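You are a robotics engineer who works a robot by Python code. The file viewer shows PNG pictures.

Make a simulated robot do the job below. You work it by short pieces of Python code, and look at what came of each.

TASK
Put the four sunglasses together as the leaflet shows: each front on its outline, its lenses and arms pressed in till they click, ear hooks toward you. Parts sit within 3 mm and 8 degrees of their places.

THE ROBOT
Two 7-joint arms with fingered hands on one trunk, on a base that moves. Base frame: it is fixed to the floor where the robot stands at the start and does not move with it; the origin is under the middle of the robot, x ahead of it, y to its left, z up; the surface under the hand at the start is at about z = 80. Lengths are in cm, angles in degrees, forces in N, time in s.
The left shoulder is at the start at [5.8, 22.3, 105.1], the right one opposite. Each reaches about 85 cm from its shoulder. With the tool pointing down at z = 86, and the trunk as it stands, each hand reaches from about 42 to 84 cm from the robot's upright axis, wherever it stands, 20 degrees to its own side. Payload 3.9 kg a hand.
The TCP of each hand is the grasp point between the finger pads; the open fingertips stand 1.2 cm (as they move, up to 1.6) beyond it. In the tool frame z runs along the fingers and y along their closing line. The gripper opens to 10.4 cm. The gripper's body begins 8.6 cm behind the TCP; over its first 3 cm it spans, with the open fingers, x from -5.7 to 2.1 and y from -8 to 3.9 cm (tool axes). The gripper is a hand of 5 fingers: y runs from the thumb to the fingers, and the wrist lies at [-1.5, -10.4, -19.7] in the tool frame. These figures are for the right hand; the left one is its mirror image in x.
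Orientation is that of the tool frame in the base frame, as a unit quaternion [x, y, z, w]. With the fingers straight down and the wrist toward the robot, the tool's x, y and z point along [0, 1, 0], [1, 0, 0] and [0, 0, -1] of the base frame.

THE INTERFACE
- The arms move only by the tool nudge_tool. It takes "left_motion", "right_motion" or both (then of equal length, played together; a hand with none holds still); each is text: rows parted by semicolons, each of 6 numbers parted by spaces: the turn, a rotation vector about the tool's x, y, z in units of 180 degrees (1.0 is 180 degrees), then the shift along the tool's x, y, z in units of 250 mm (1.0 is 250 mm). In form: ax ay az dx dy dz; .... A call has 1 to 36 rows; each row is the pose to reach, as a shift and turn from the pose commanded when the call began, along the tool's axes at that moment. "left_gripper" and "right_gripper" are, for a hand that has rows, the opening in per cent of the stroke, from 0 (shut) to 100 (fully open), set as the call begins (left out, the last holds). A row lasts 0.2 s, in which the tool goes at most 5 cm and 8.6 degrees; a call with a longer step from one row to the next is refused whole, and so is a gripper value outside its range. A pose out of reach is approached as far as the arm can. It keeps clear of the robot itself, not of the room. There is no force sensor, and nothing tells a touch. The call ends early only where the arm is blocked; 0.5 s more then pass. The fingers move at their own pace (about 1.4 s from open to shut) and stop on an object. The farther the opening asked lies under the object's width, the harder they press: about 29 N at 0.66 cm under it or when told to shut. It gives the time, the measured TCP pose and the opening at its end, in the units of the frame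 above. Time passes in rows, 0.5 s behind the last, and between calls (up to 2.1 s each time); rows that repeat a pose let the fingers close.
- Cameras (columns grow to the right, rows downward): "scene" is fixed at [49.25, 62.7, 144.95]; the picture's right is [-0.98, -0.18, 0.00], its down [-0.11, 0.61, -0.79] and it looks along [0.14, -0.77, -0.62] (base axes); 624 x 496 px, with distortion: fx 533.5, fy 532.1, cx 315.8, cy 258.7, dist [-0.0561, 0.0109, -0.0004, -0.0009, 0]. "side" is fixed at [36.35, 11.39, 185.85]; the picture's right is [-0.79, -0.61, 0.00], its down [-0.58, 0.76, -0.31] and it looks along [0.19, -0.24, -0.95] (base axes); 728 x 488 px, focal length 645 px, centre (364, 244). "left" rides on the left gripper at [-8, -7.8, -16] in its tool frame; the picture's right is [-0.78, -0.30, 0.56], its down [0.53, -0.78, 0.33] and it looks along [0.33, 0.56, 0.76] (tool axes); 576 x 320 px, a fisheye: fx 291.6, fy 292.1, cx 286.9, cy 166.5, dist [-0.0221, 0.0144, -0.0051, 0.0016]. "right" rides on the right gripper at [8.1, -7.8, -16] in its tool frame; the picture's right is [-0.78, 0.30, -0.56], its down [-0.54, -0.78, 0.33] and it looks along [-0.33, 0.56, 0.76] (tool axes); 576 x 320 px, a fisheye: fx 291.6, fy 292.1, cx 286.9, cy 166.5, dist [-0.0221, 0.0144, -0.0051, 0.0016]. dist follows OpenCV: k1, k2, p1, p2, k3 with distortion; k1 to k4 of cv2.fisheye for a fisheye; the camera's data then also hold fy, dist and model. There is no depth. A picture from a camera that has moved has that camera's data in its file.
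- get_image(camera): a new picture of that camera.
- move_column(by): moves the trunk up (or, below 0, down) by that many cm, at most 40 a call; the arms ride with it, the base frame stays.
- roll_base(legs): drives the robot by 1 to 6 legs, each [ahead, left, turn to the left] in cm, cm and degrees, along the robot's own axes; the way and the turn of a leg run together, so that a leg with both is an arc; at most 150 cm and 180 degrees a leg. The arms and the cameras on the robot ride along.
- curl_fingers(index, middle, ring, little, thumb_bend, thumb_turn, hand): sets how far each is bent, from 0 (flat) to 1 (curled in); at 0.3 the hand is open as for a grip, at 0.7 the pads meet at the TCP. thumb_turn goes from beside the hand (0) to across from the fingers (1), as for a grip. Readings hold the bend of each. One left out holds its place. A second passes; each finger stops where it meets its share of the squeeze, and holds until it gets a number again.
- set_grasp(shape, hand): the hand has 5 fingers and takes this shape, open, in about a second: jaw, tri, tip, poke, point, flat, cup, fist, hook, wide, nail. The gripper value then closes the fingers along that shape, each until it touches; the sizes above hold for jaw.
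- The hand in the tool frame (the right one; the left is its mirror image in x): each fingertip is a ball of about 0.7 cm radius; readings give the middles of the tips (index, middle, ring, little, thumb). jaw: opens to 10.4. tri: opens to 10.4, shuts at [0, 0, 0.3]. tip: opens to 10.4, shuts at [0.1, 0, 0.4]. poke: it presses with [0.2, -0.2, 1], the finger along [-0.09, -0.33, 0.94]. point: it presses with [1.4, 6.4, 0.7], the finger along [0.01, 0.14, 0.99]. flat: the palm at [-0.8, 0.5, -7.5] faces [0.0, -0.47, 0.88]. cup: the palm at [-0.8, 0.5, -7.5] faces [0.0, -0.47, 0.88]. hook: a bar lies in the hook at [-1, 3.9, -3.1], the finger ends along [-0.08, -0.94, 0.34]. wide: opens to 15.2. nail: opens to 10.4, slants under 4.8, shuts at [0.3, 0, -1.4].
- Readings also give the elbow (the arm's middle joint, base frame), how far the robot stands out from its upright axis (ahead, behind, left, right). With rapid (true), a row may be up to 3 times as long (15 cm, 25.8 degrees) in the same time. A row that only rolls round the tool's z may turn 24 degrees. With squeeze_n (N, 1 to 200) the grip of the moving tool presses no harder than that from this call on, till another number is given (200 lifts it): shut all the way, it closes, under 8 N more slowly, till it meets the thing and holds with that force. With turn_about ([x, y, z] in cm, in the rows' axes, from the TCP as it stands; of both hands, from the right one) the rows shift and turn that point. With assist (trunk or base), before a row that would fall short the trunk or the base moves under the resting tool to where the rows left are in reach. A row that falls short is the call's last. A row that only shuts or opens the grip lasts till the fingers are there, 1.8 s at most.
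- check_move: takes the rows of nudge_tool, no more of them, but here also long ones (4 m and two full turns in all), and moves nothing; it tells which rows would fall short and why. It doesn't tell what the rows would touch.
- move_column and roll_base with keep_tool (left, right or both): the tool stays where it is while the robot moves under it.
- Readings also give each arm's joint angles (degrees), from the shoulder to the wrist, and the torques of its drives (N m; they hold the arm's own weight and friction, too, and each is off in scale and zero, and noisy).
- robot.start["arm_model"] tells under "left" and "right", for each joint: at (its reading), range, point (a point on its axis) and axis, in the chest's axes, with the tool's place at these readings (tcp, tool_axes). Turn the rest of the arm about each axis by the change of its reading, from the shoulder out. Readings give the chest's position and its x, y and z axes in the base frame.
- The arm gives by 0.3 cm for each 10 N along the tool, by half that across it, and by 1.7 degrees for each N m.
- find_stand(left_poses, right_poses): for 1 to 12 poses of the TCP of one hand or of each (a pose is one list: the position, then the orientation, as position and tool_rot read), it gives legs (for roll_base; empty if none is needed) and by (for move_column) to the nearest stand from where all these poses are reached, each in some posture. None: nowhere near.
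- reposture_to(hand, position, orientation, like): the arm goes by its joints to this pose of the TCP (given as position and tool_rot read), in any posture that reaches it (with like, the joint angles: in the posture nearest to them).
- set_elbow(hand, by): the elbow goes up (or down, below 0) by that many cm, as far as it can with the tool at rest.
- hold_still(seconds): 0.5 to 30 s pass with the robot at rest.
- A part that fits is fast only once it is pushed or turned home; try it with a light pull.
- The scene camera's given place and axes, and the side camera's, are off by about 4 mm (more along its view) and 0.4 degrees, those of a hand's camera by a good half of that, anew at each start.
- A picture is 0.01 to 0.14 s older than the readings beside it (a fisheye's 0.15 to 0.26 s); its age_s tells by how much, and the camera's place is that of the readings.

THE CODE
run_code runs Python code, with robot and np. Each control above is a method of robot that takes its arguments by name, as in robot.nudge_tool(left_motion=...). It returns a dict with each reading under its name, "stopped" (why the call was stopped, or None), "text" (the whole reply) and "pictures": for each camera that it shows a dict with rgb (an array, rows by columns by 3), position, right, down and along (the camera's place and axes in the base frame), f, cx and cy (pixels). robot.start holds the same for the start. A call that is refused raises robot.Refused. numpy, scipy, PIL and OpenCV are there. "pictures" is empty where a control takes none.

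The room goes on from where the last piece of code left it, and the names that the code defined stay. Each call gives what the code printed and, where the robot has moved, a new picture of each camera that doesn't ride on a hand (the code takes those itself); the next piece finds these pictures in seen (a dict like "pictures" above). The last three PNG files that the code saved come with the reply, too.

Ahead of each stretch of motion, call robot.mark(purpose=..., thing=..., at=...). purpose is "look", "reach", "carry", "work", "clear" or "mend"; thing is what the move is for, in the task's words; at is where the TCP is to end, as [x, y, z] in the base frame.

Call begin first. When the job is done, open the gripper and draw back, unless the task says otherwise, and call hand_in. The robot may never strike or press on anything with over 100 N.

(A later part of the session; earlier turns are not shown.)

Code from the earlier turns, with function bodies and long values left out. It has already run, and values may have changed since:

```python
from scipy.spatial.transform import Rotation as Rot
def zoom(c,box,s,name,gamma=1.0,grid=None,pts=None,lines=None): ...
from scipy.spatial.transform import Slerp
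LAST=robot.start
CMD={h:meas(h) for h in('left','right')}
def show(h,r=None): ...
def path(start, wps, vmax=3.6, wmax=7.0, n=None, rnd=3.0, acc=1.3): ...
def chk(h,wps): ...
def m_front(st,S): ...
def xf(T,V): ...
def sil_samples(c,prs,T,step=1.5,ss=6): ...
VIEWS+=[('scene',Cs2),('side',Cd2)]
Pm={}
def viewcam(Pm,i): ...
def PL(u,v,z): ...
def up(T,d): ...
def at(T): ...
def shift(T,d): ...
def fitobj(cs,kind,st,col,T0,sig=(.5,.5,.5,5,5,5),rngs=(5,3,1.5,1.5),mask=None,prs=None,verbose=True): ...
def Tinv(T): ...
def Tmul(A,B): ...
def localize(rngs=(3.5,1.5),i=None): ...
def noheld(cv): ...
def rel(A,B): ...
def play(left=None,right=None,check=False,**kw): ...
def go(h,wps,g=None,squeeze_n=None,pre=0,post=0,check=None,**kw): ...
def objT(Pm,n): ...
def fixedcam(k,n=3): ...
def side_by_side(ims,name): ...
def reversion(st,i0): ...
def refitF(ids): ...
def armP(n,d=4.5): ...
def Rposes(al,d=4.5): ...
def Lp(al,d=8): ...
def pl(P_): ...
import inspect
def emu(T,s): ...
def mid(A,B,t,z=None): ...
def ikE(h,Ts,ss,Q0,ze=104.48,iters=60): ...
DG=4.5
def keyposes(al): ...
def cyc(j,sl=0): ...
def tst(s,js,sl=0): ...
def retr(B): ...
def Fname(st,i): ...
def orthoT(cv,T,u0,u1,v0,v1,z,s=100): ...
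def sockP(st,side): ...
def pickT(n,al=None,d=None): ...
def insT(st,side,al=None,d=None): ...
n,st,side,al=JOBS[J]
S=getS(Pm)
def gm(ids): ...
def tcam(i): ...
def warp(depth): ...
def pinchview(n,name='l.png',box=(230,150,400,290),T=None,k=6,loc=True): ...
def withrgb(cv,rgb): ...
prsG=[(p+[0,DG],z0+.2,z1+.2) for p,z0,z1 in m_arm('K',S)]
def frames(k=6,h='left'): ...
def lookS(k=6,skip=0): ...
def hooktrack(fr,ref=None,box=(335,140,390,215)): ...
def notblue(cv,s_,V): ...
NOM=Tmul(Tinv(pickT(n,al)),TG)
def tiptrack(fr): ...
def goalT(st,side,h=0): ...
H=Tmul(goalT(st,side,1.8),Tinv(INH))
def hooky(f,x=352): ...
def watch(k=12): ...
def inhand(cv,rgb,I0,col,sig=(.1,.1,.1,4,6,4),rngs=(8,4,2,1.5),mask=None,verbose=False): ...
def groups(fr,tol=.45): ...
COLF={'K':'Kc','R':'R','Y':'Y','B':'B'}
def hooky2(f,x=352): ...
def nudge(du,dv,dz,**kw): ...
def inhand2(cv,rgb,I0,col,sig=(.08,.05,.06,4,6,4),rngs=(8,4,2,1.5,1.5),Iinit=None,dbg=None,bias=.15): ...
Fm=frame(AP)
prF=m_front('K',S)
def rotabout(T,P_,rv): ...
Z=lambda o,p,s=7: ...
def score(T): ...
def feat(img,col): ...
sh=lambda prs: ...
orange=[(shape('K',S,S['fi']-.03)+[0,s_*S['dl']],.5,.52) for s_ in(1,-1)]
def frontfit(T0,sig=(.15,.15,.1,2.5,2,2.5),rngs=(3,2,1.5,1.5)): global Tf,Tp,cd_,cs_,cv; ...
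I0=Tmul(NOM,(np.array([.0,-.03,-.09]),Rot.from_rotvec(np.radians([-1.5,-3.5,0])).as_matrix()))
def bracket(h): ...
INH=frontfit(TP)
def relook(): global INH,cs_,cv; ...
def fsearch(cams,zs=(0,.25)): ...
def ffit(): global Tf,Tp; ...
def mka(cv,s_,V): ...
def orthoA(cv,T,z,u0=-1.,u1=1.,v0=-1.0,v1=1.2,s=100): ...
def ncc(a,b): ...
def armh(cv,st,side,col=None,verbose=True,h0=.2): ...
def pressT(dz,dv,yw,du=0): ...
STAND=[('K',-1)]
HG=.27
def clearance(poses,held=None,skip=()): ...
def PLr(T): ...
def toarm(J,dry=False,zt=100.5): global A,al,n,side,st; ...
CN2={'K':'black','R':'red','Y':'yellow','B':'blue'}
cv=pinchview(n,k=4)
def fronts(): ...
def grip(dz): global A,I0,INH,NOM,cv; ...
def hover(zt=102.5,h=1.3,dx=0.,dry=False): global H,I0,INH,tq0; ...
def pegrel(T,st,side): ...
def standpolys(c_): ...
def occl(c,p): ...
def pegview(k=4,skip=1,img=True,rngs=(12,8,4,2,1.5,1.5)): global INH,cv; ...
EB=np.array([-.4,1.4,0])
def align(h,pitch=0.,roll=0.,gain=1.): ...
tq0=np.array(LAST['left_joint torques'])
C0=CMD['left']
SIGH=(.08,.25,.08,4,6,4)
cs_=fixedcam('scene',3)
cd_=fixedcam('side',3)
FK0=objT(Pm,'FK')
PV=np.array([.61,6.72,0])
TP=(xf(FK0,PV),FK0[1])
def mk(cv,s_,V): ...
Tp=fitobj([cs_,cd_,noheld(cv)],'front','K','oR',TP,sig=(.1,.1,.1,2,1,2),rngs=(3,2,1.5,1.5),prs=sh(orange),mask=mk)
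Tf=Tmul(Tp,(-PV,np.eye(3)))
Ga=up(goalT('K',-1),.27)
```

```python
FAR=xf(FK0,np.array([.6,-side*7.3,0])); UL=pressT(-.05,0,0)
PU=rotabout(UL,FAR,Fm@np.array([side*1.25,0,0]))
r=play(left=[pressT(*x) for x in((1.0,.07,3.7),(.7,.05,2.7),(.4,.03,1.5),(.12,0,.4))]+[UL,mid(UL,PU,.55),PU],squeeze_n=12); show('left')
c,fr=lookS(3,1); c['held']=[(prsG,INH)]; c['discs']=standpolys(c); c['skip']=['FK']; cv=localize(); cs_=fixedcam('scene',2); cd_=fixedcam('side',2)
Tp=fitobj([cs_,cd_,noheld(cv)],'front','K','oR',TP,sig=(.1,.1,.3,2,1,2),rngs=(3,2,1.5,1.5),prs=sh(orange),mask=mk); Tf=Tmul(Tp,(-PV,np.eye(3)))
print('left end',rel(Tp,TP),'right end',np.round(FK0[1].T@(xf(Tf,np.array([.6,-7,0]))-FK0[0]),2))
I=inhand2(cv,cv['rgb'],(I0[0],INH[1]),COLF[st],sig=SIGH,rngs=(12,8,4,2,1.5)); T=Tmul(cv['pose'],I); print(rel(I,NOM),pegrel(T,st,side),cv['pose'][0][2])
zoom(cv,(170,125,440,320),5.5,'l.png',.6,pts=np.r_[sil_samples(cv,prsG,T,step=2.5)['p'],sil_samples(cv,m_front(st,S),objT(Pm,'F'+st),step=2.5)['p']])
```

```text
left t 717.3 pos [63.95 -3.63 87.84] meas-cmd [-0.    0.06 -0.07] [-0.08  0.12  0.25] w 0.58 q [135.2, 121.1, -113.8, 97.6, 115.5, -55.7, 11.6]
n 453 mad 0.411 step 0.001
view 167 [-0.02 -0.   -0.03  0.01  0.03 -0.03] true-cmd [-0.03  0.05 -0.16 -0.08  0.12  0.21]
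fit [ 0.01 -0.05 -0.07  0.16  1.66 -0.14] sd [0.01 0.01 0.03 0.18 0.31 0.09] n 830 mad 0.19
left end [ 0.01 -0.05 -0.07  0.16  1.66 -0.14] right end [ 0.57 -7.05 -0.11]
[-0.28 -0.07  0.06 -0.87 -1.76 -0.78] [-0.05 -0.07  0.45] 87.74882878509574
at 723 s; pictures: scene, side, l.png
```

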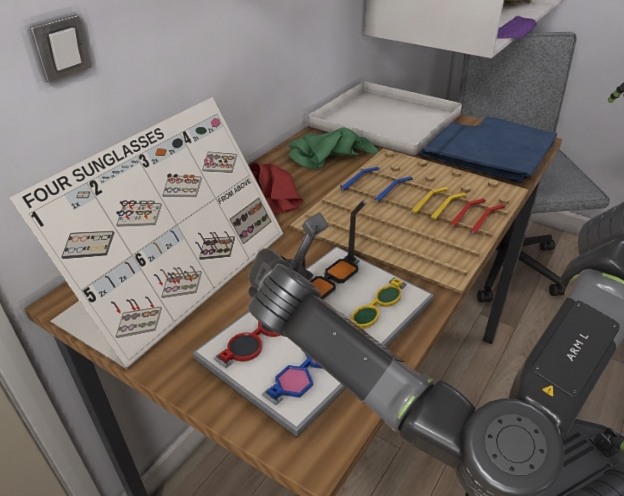

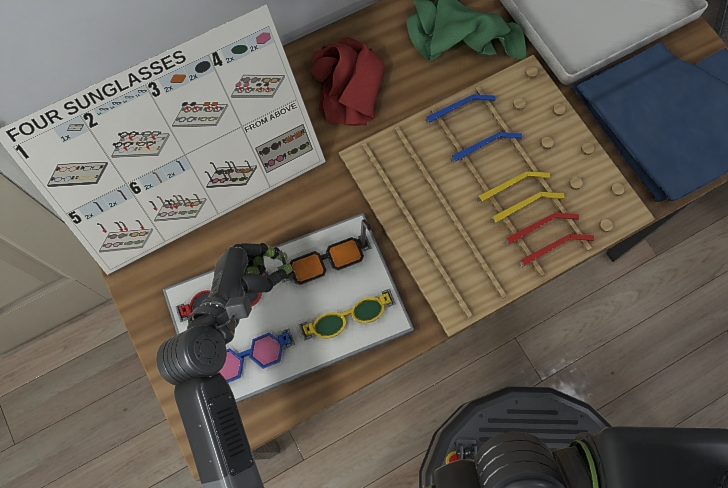

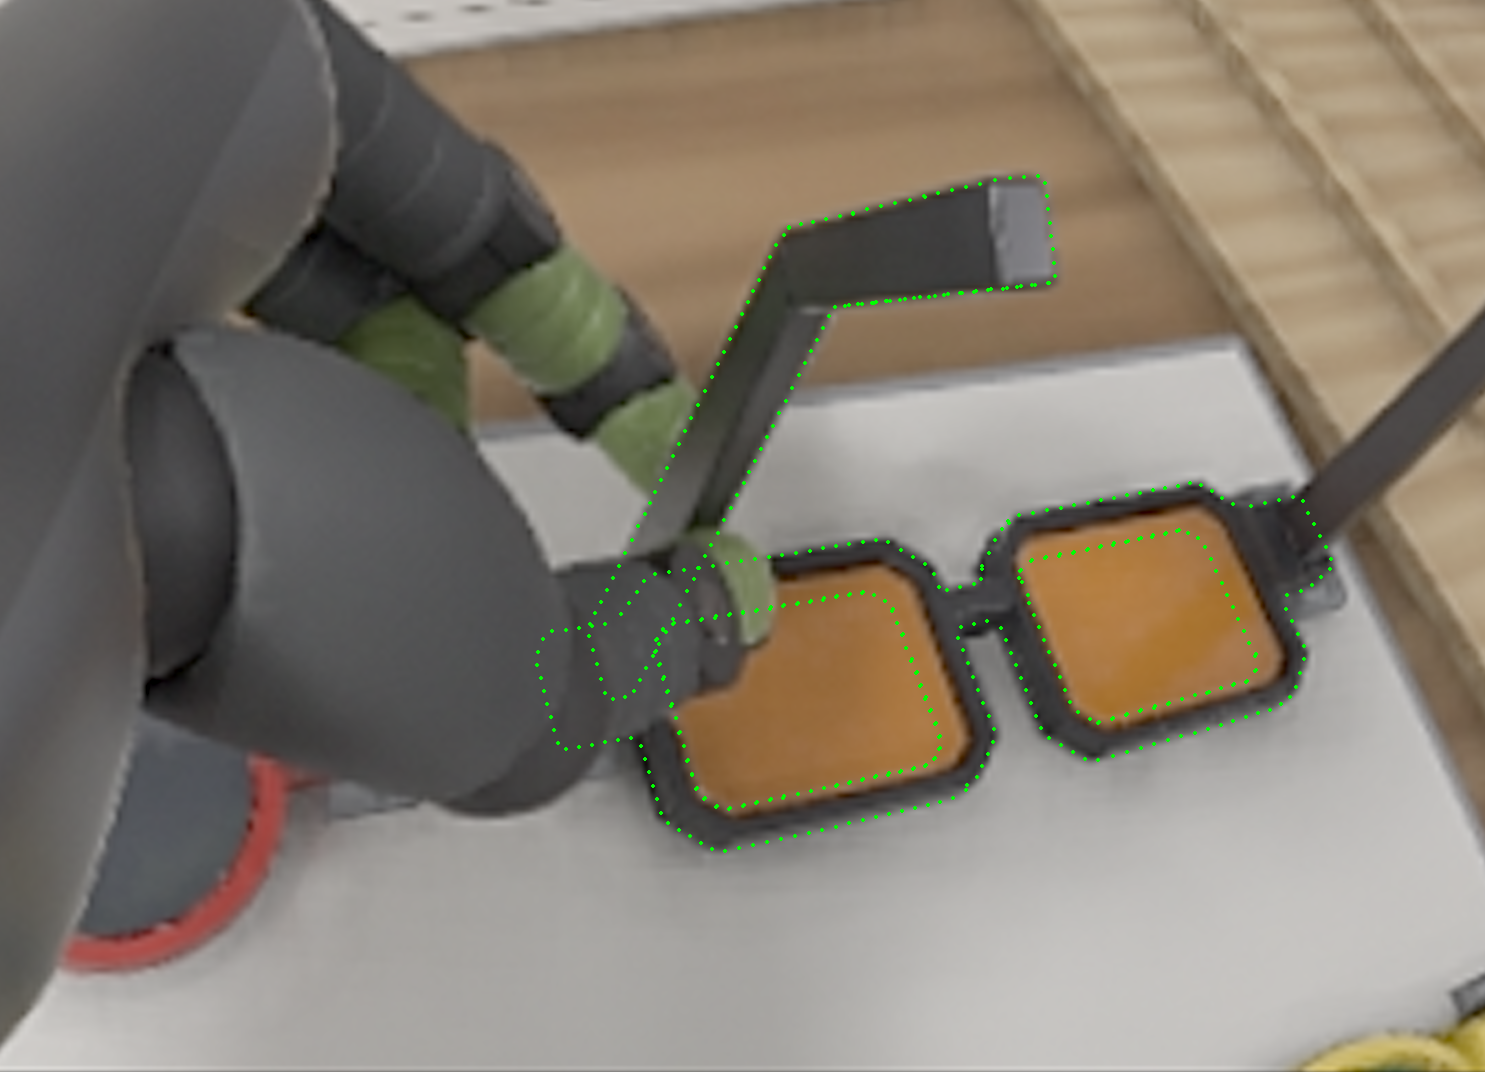

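```python
print([VIEWS[i][0] for i in(160,161)])
base=[viewcam(Pm,160),viewcam(Pm,161)]
for b_ in base: b_.pop('polys',None)
now=[cs_,cd_]
def mk2(cv,s_,V): return mk(cv,s_,V)
for nm,cams in(('rest fixed',base),('now fixed',now),('rest +left',base+[noheld(viewcam(Pm,164))]),('now +left',now+[noheld(cv)])):
    T_=fitobj(cams,'front','K','oR',TP,sig=(.1,.1,.3,2,1,2),rngs=(3,2,1.5,1.5),prs=sh(orange),mask=mk2,verbose=False); print(nm,rel(T_,TP))
for nm,cams in(('rest',base),('now',now)):
    T_=fitobj(cams,'arm','K','K',up(goalT('K',-1),.27),sig=(.15,.15,.15,2,1,2),rngs=(3,2,1.5,1.5),prs=prsG,mask=lambda c_,s_,V:V[s_['a'],1]>3,verbose=False); print(nm,rel(T_,up(goalT('K',-1),.27)))
side_by_side([zoom(c_,(300,190,380,305),7,None,.7,pts=np.r_[sil_samples(cs_,prF,FK0,step=2)['p'],sil_samples(cs_,prsG,Ga,step=2)['p']]) for c_ in(base[0],cs_)],'f.png')
side_by_side([zoom(c_,(275,210,385,295),7,None,.7,pts=np.r_[sil_samples(cd_,prF,FK0,step=2)['p'],sil_samples(cd_,prsG,Ga,step=2)['p']]) for c_ in(base[1],cd_)],'g.png')
```

```text
['scene', 'side']
rest fixed [-0.06  0.01 -0.    0.38  1.48  0.07]
now fixed [-0.01 -0.04  0.18  1.06  1.02 -0.08]
rest +left [-0.02 -0.01 -0.16 -0.18  2.38 -0.09]
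now +left [ 0.01 -0.05 -0.07  0.16  1.66 -0.14]
rest [-0.06 -0.04 -0.02 -0.73  0.32  0.19]
now [-0.13 -0.01 -0.13  0.59 -0.02 -0.14]
at 723 s; pictures: f.png, g.png
```

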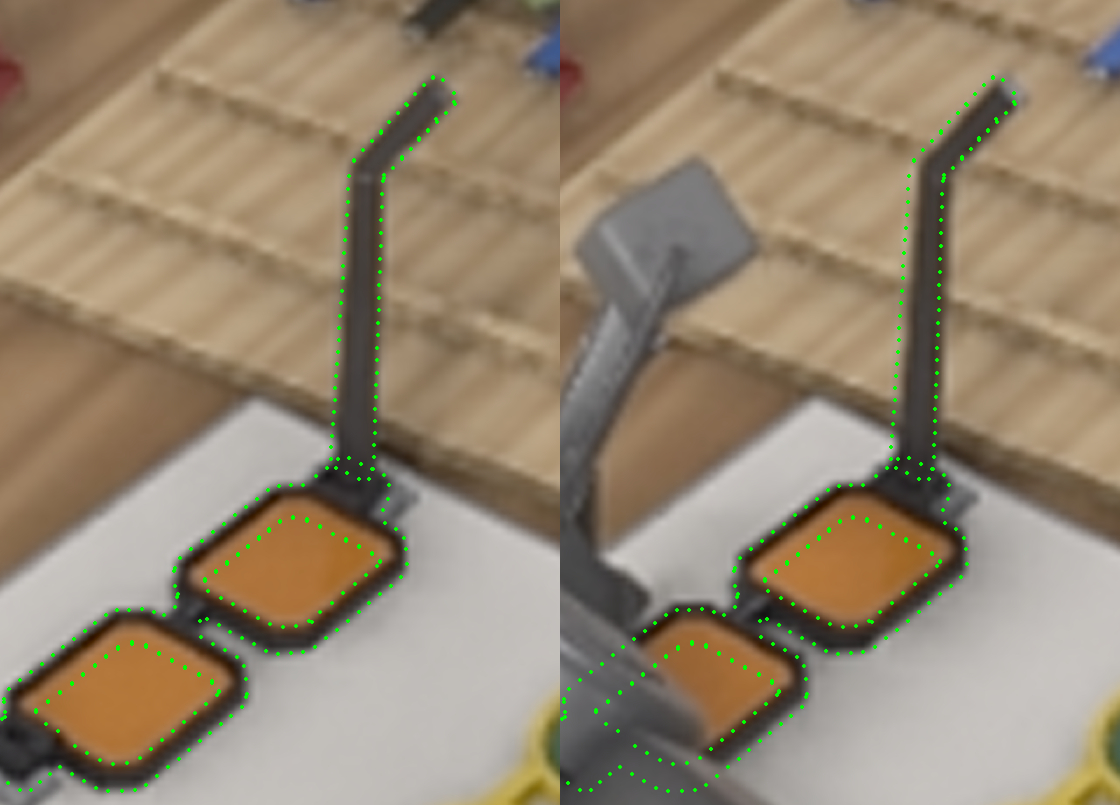

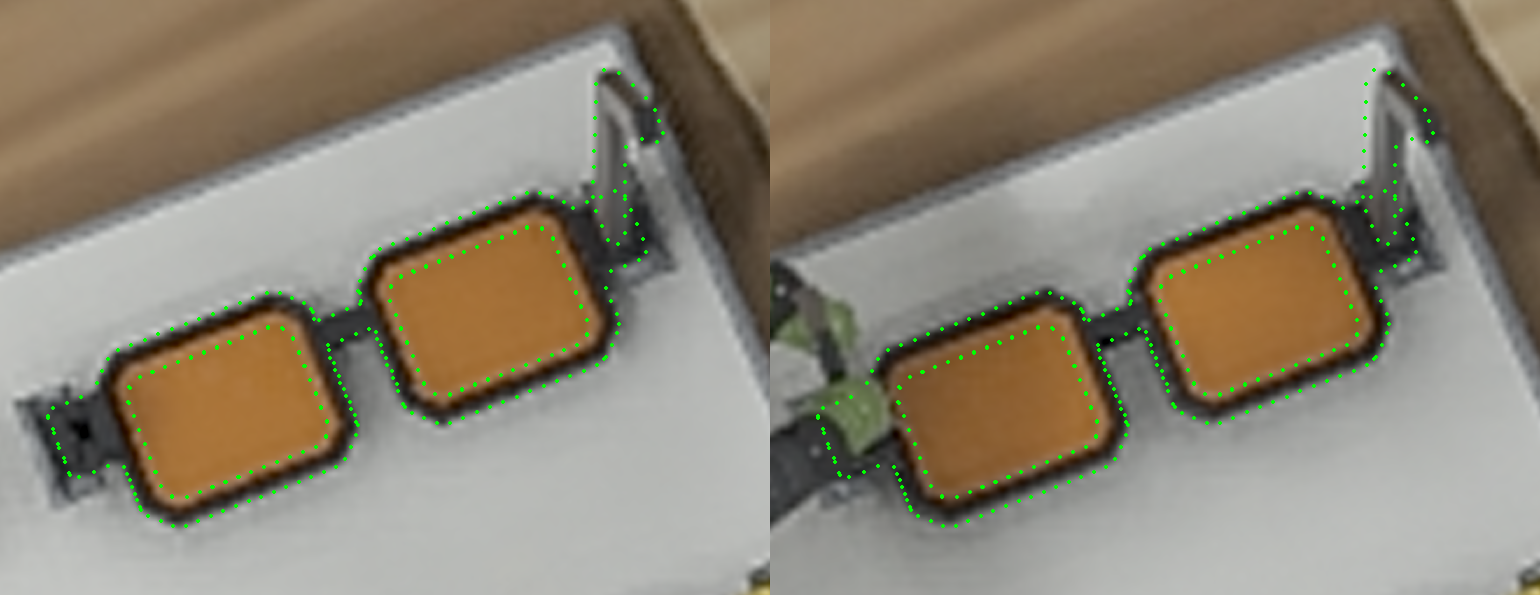

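```python
print('tilt in pull',rel(T,goalT(st,side)))
play(left=[mid(UL,PU,.5),pressT(0,0,0)])
def release():
    global cv,cs_,cd_
    B=CMD['left']; R1=shift(B,Fm@np.array([0,2.2,1.2])); R2=shift(B,Fm@np.array([0,4.0,5.0]))
    robot.mark(purpose='clear',thing=CN2[st]+' arm',at=at(R2))
    go('left',[R1,R2],g=24,pre=3,vmax=1.8,acc=.6,rnd=1.0,check=True); STAND.append((st,side)); reversion(st,len(VIEWS))
def standing(s,cams,verbose=True):
    G=up(goalT(*s),HG); col=s[0]
    T=fitobj(cams,'arm',s[0],col,G,sig=(.15,.4,.15,2,3,2),rngs=(3,2,1.5,1.5),prs=prsG,mask=lambda c_,s_,V:V[s_['a'],1]>(2.0 if c_['name']!='scene' else -1.5),verbose=False)
    r=rel(T,G); print(s,'gap',round(HG-r[1],2),'shift',r[[0,2]],'tilt',r[3:]); return T
def after():
    global cv,cs_,cd_
    c,fr=lookS(4,1); c['discs']=standpolys(c); cv=localize(); refitF([len(VIEWS)-1]); cv=viewcam(Pm,len(VIEWS)-1); cs_=fixedcam('scene',3); cd_=fixedcam('side',3); c2=dict(cv); c2.pop('discs')
    T=standing((st,side),[c2,cs_,cd_]); standing((st,side),[c2,cd_])
    zoom(cv,(200,130,470,320),5.5,'l.png',.55,pts=np.r_[sil_samples(cv,prsG,up(goalT(st,side),HG),step=3)['p'],sil_samples(cv,m_front(st,S),objT(Pm,'F'+st),step=3)['p']])
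release(); after()
```

```text
tilt in pull [-0.13 -0.45 -0.06 -0.15 -0.07 -0.97]
left t 729.4 pos [65.97 -0.29 92.52] meas-cmd [-0.07 -0.16 -0.03] [ 0.1  -0.1   0.07] w 2.55 q [135.7, 118.7, -105.5, 90.0, 118.0, -65.6, 10.7]
n 666 mad 0.362 step 0.001
view 168 [ 0.06 -0.03 -0.16  0.03 -0.02  0.01] true-cmd [-0.03 -0.19 -0.23  0.09 -0.14  0.1 ]
fronts {'R': [-0.06, -0.02, 0.18], 'K': [-0.06, -0.05, -0.36], 'B': [-0.13, 0.06, 0.1], 'Y': [-0.08, -0.02, -0.05]}
('K', 1) gap 0.33 shift [-0.04 -0.02] tilt [-0.52  1.   -0.39]
('K', 1) gap 0.25 shift [-0.05 -0.02] tilt [-0.35  0.17 -0.06]
at 736 s; pictures: scene, side, l.png
```

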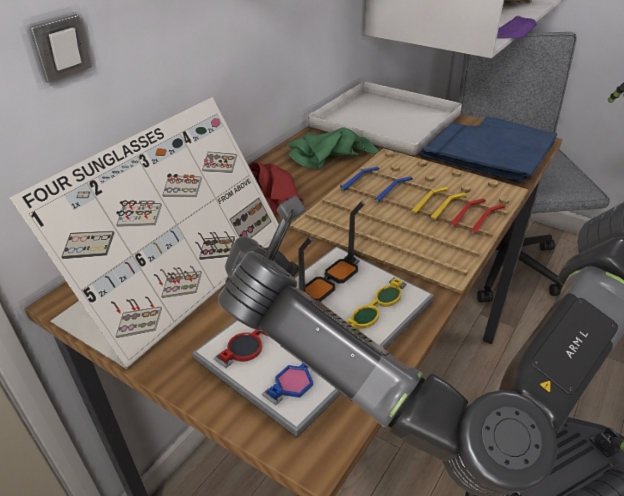

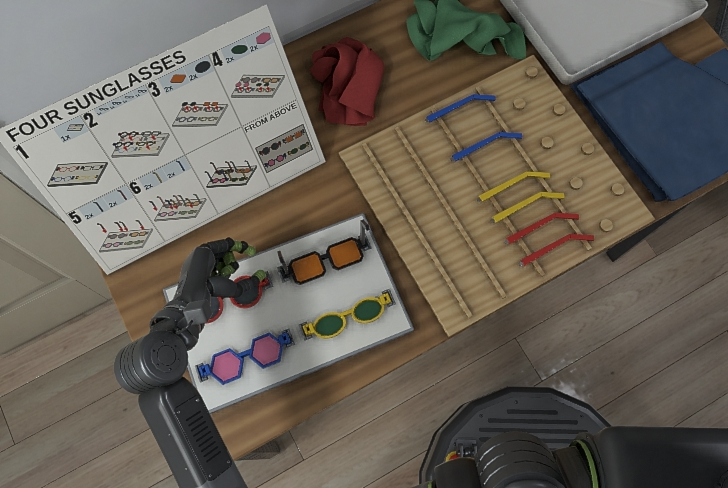

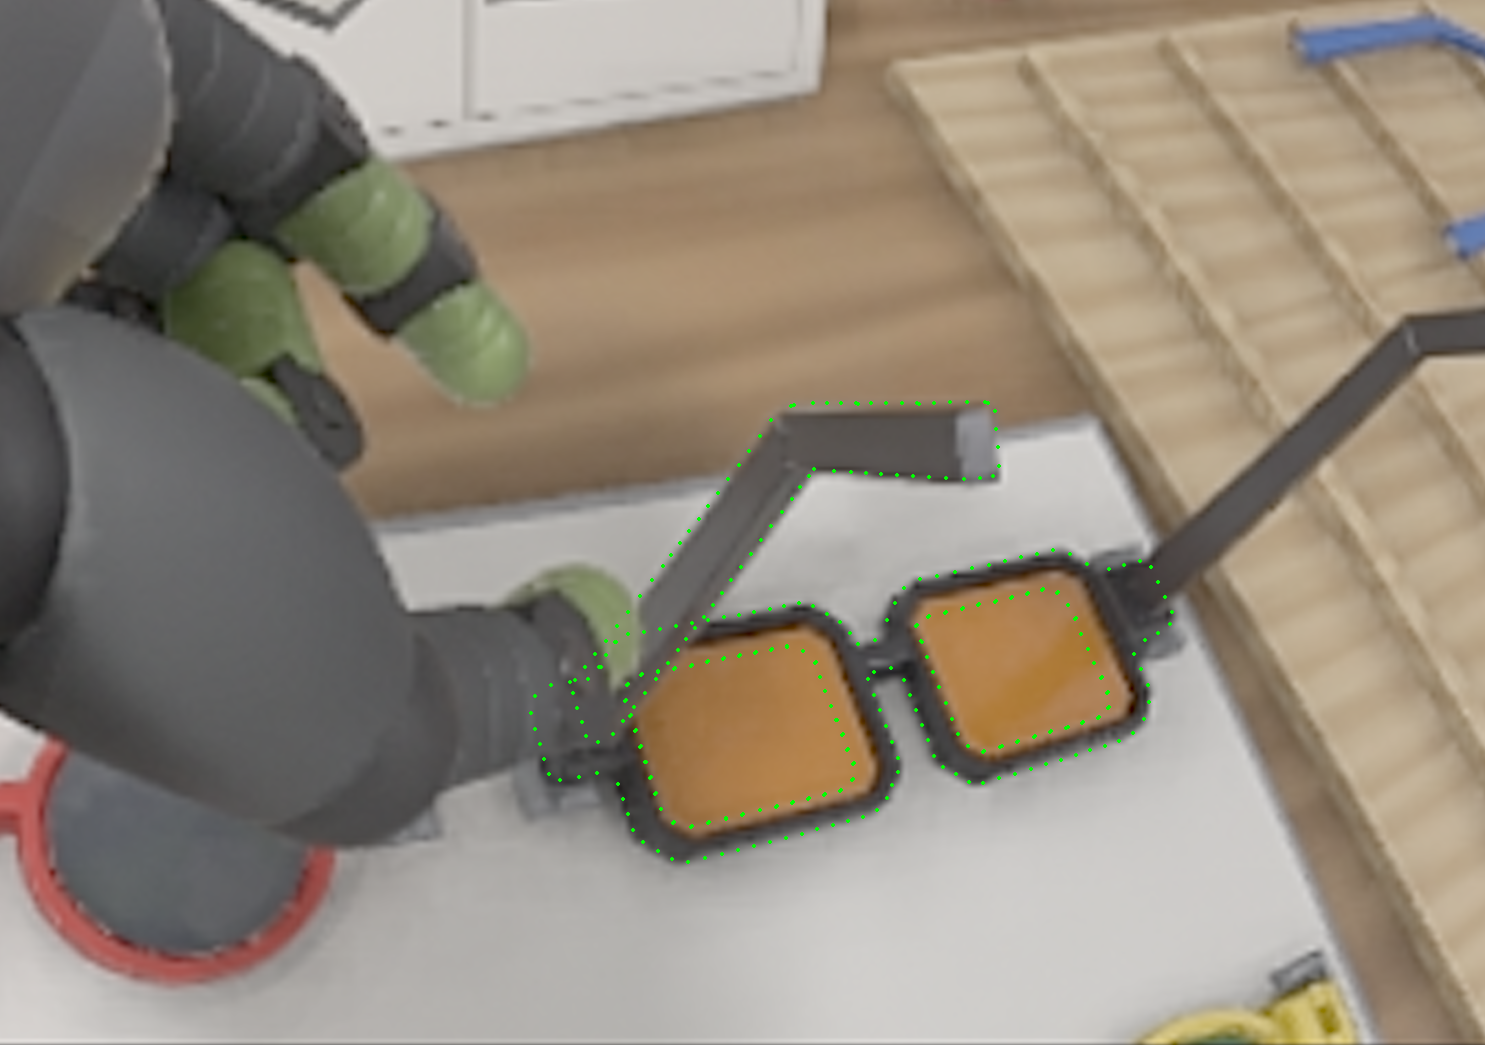

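```python
toarm(2)
cv=pinchview(n,k=4); ids=fronts()
```

```text
22 rows, clearance (2.4, 2)
left t 743.5 pos [ 31.69 -33.47  82.31] meas-cmd [-0.03 -0.07  0.02] [-0.01  0.16 -0.02] w 2.55 q [120.9, -0.8, -123.6, 103.2, 89.3, -105.5, 113.9]
elbow [36.11, -23.19, 115.43]
n 877 mad 0.204 step 0.008
view 169 [-0.03 -0.05  0.14 -0.1   0.08  0.05] true-cmd [-0.1  -0.12  0.11 -0.15  0.17 -0.03]
tips in arm frame [[1.95, -4.61, -0.0], [-2.03, -4.58, -0.17]]
fronts {'R': [0.02, -0.04, -0.17], 'K': [-0.03, -0.05, -0.28], 'B': [0.03, -0.03, -0.08], 'Y': [-0.02, -0.02, -0.28]}
at 750 s; pictures: scene, side, l.png
```

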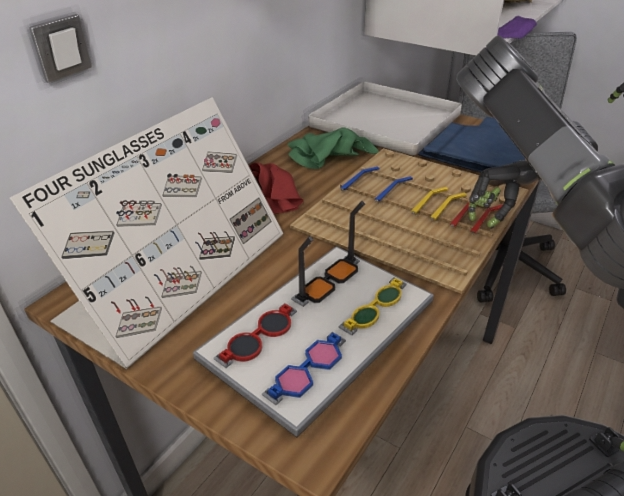

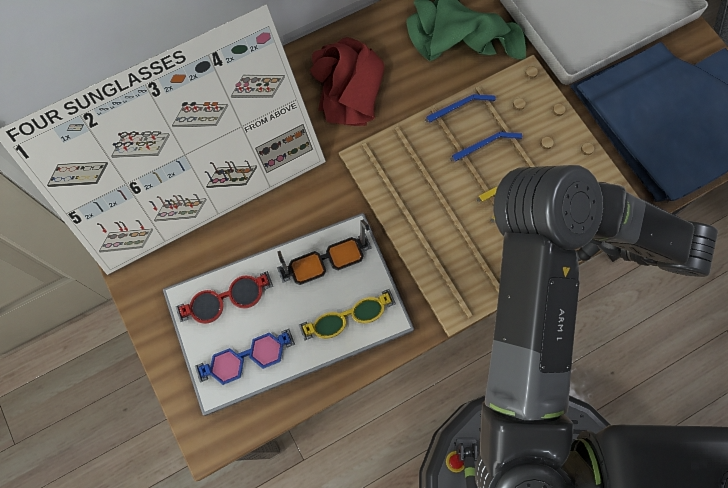

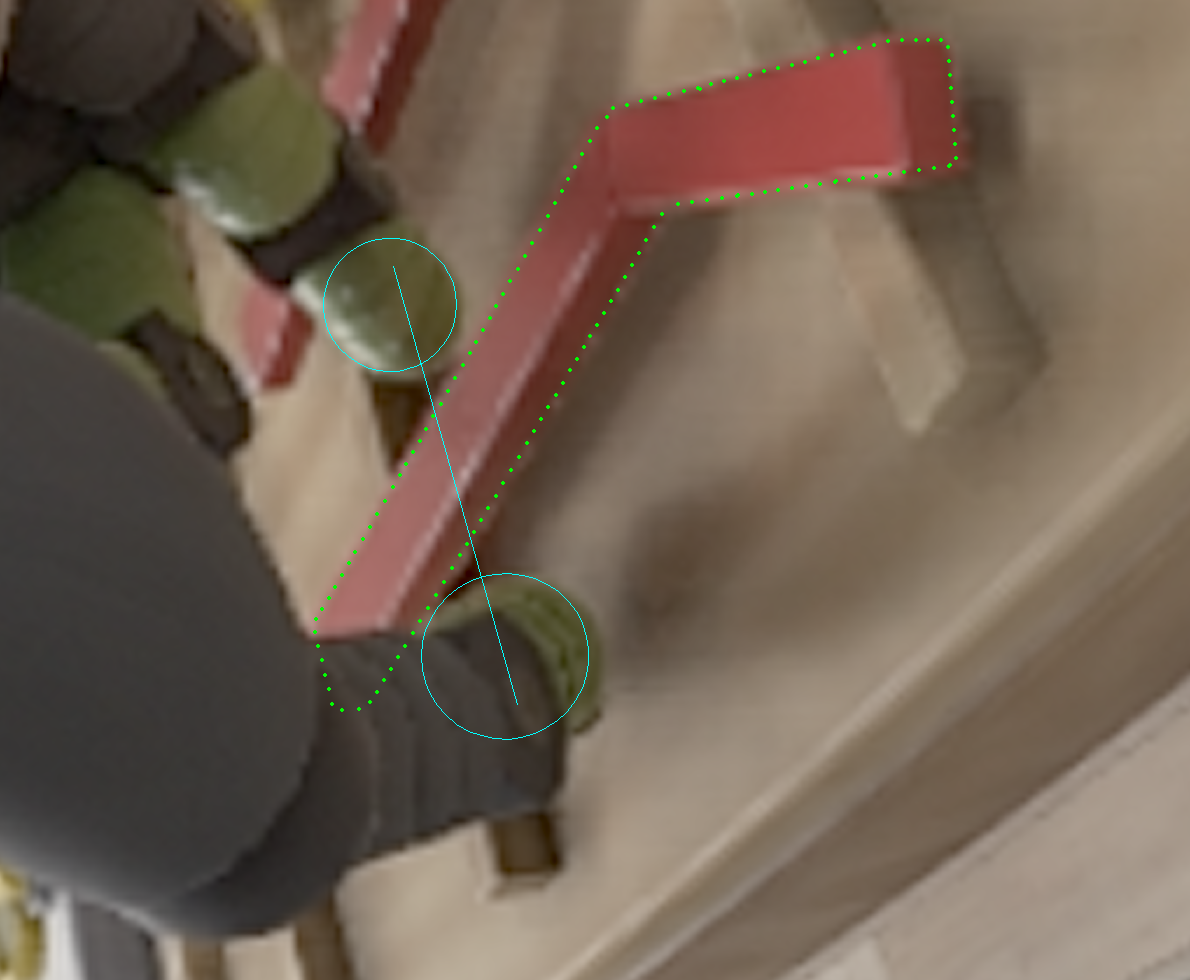

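```python
def grip2(dz):
    global DX
    grip(dz); I=inhand2(cv,cv['rgb'],NOM,COLF[st],sig=(.3,.05,.05,2,4,4),rngs=(12,8,4,2,1.5)); r=rel(I,NOM); print('in hand',r); DX=float(r[0]); return I
I=grip2(-.06)
```

```text
n 715 mad 0.219 step 0.001
view 172 [ 0.06  0.07  0.08 -0.13  0.04  0.03] true-cmd [-0.04 -0.03  0.06 -0.18  0.16 -0.  ]
w 0.5 tips [[0.92, -0.05, -0.07], [-1.26, -0.01, 0.01]]
in hand [-0.06 -0.02 -0.05 -0.32 -1.43 -1.19]
at 756 s; pictures: scene, side, l.png
```

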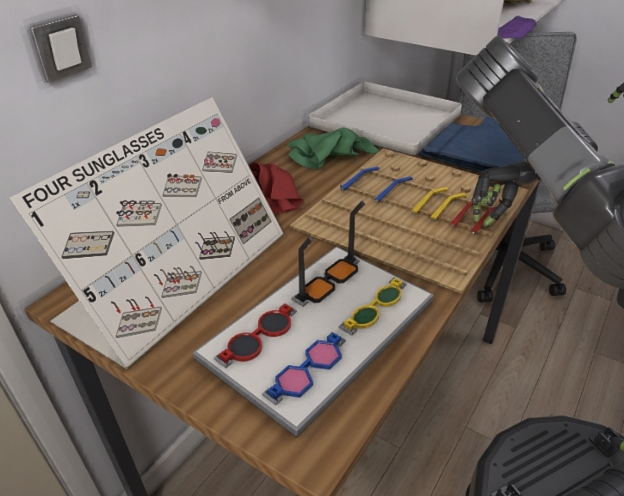

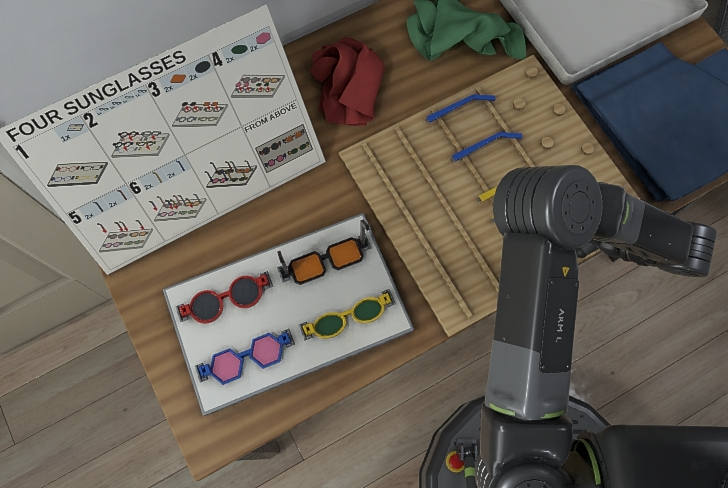

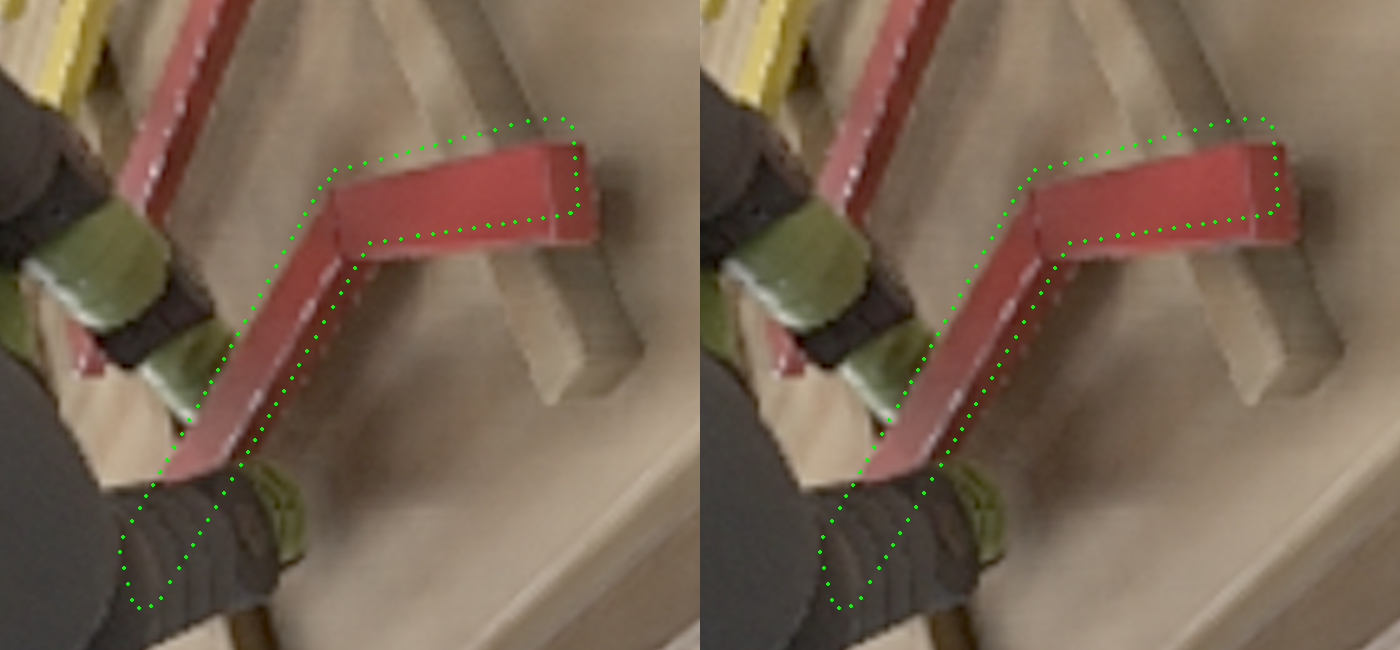

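```python
def hover(zt=102.5,h=1.3,dry=False,lane=0.):
    global I0,INH,tq0,H
    I0=Tmul(NOM,(np.array([DX,-.04,.0]),Rot.from_rotvec(np.radians([-.3,-1.5,0])).as_matrix())); INH=I0
    H=Tmul(goalT(st,side,h),Tinv(INH)); H=shift(H,[0,.05,.05]); C=CMD['left']; u0,v0,_=PLr(C); u1,v1,_=PLr(H)
    sl=Slerp([0,1],Rot.from_matrix([C[1],H[1]])); Rr=lambda t:sl(t).as_matrix()
    if v1<-10: w=[up(C,3),(PL((u0+u1)/2,(v0+v1)/2,zt),Rr(.5)),up(H,3.5),H]
    else:
        ve=-23; f=(ve-v0)/(v1-v0); w=[up(C,3),(PL(u0+(u1-u0)*f+lane,ve,zt),Rr(f*.85)),(PL(u1+lane*.5,v1+.7,zt),Rr(.9)),up(H,4),H]
    p=path(C,w,vmax=3.4,wmax=6.5,rnd=2.2,acc=.8); cl=clearance(p,INH); print(len(p),'rows, clearance',cl)
    if dry: print(chk('left',p)); return
    assert cl is None or cl[0]>1.2
    robot.mark(purpose='carry',thing=CN2[st]+' arm',at=at(up(H,-h+HG))); play(left=p+[p[-1]]*min(5,36-len(p)),check=True); show('left'); print('elbow',LAST['left_elbow']); tq0=np.array(LAST['left_joint torques'])
SIGH=(.08,.06,.06,4,6,4)
hover(zt=103,lane=-3); p=pegview()
```

```text
26 rows, clearance (1.7, 17)
left t 764.5 pos [66.27  0.11 88.57] meas-cmd [ 0.13  0.05 -0.24] [ 0.04 -0.18  0.05] w 0.44 q [149.8, 123.1, -114.8, 87.6, 112.1, -69.7, 8.6]
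elbow [36.79, 27.67, 91.62]
n 576 mad 0.339 step 0.002
view 173 [-0.13 -0.13 -0.13  0.07  0.01 -0.04] true-cmd [ 0.04 -0.08 -0.33  0.11 -0.2  -0.06]
hook [172.0, 172.1, 172.1, 172.1] inh [-0.12 -0.   -0.18 -2.74  3.7  -2.18] PEG u,v / shoulder z [ 0.18 -0.39  0.99] tilt [-2.27  5.27 -2.24] F [-0. -0. -0.]
at 768 s; pictures: scene, side, l.png
```

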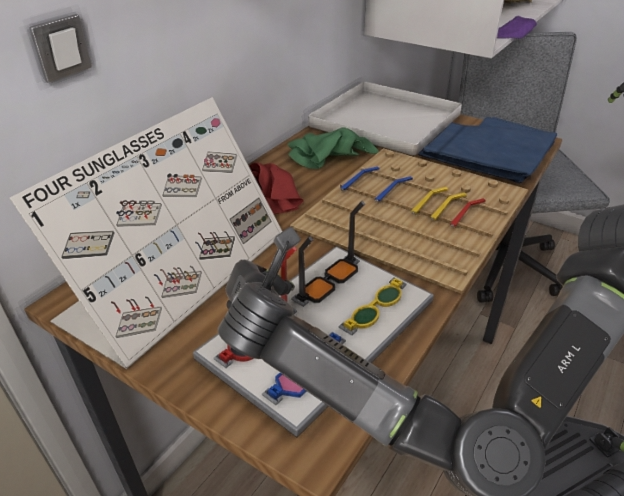

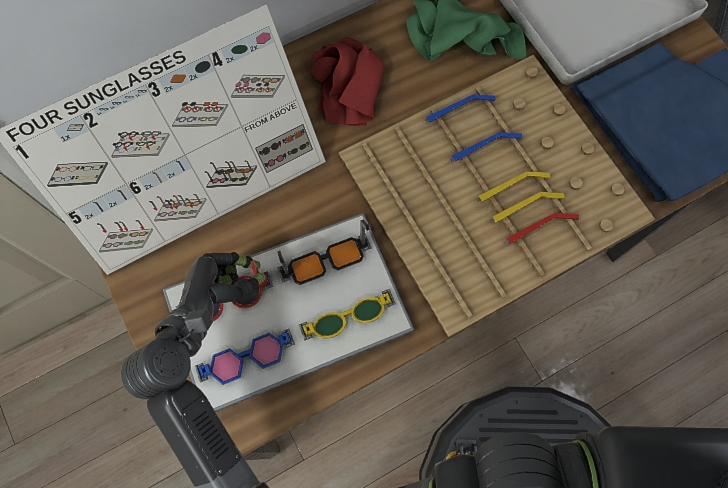

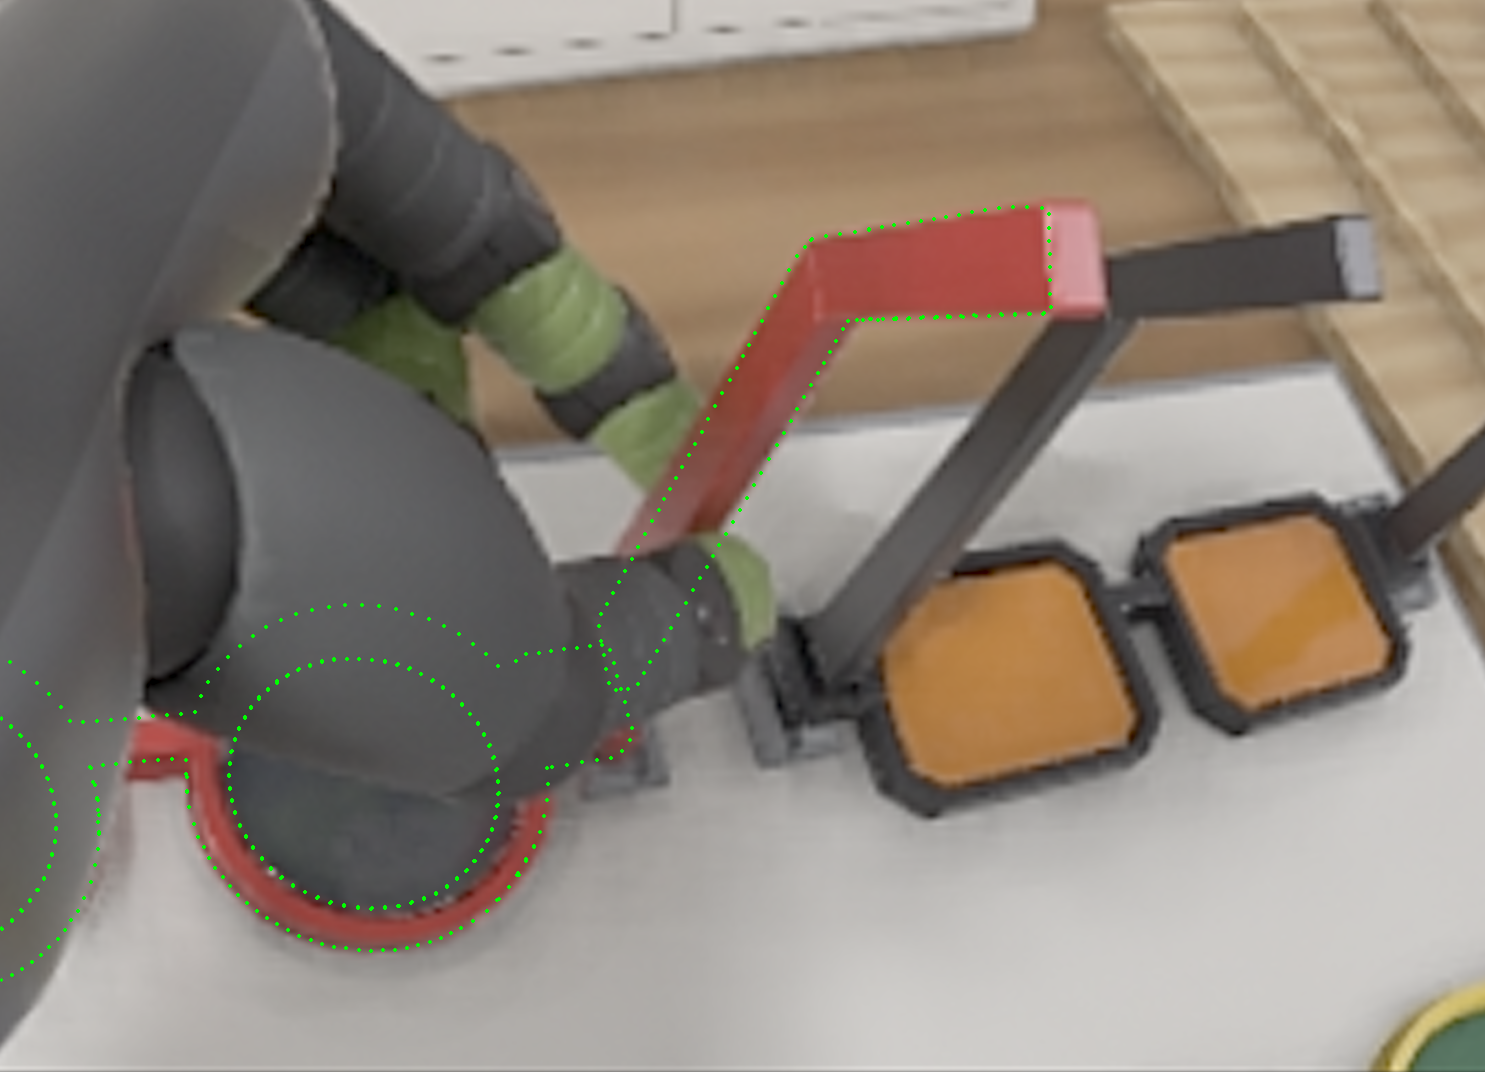

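```python
_feat3=globals().get('_feat3',feat)
def feat(img,col):
    g=np.asarray(img,np.float32)
    if col=='Rm': return g[...,0]+g[...,2]-2*g[...,1]
    if col=='Ym': return 2*g[...,1]-g[...,0]-g[...,2]
    if col=='Yf': return (g[...,0]-g[...,1])*2
    return _feat3(img,col)
COLF={'K':'Kc','R':'Rm','Y':'Ym','B':'B'}
for k in('scene','side','left'): Pm[('bias',k,'Rm')]=Pm[('bias',k,'R')]; Pm[('bias',k,'Ym')]=Pm[('bias',k,'Y')]
src=inspect.getsource(inhand2).replace("{'Kc':'K','Y':'Yg'}","{'Kc':'K','Ym':'Yf'}"); exec(src)
INH=I0; p=pegview(3,0)
D=[]; inhand2(cv,cv['rgb'],(I0[0],INH[1]),'Rm',dbg=D); D[0].save('d.png')
```

```text
n 578 mad 0.336 step 0.002
view 174 [-0.13 -0.13 -0.12  0.07  0.01 -0.04] true-cmd [ 0.04 -0.08 -0.33  0.11 -0.2  -0.06]
hook [172.0, 172.0, 172.0] inh [-0.13 -0.07  0.03  0.47 -0.41 -2.18] PEG u,v / shoulder z [0.18 0.1  1.05] tilt [ 0.94  1.15 -2.3 ] F [-0. -0. -0.]
bias 0.32 mad [0.12, 0.13] sd [0.03 0.04 0.03 0.24 0.51 0.13]
at 771 s; pictures: l.png, d.png
```

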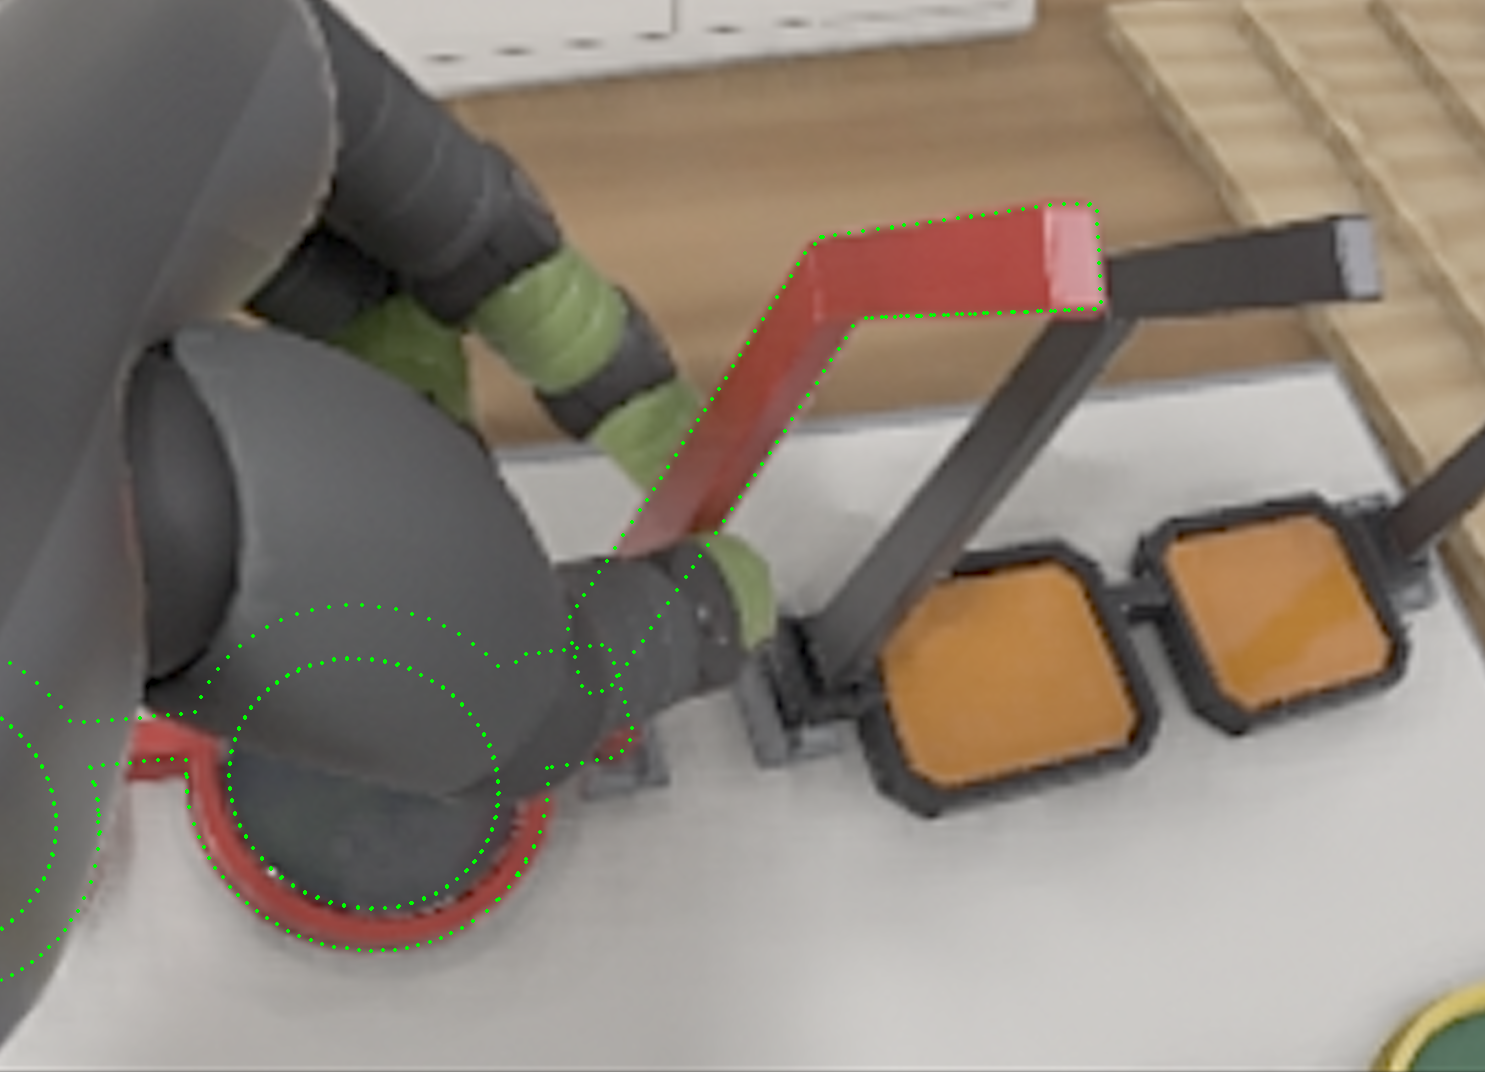

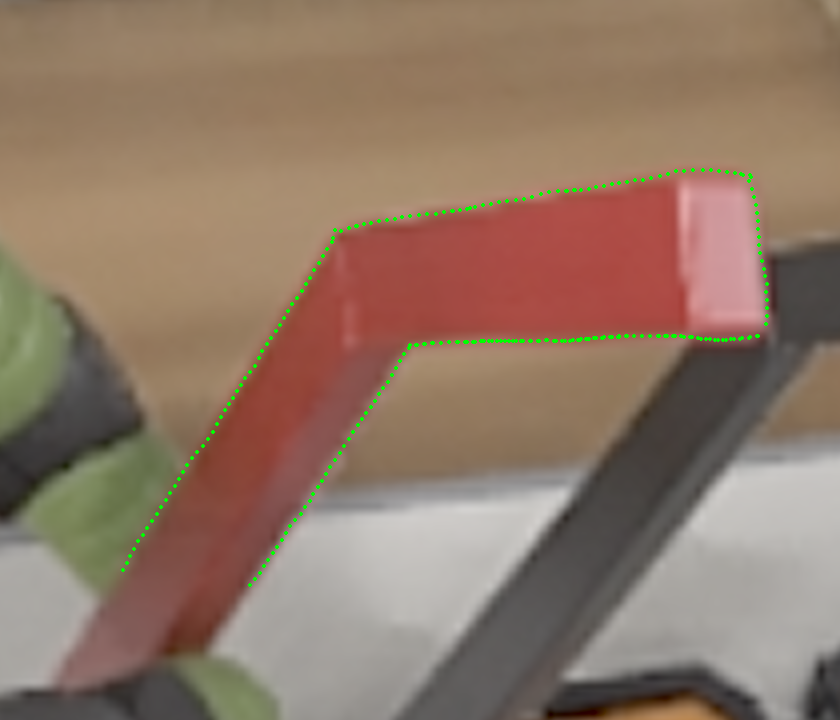

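```python
def align(h,pitch=0.,roll=0.,du=0.,dv=0.):
    T=Tmul(cv['pose'],INH); G=goalT(st,side); p=pegrel(T,st,side); t=rel(T,G)[3:]-EB-np.array([pitch,roll,0]); t[2]*=.5
    X=xf(T,np.array([0,DG+.45,0])); C=rotabout(CMD['left'],X,G[1]@(-t))
    return shift(C,Fm@np.array([-p[0]+du,-p[1]+dv,h-p[2]]))
C1=align(.98,pitch=-.4,du=.03,dv=-.02); C2=align(.8,pitch=-.4,du=.03,dv=-.02)
go('left',[C1,C2],vmax=.3,wmax=1.2,acc=.2,rnd=.1,post=3); tq0=np.array(LAST['left_joint torques']); p=pegview()
```

```text
left t 774.0 pos [6.620e+01 7.000e-02 8.844e+01] meas-cmd [ 0.07 -0.05 -0.11] [-0.06  0.14 -0.29] w 0.47 q [150.2, 122.5, -115.8, 85.7, 113.9, -70.7, 8.5]
n 547 mad 0.335 step 0.002
view 175 [-0.02 -0.05 -0.14  0.11 -0.04 -0.04] true-cmd [ 0.1  -0.09 -0.23  0.03  0.06 -0.3 ]
hook [172.6, 172.6, 172.6, 172.6] inh [-0.15 -0.08  0.01  0.31  0.   -2.35] PEG u,v / shoulder z [ 0.07 -0.03  0.91] tilt [-1.19  2.03 -1.15] F [-0. -0. -0.]
at 777 s; pictures: scene, side, l.png
```

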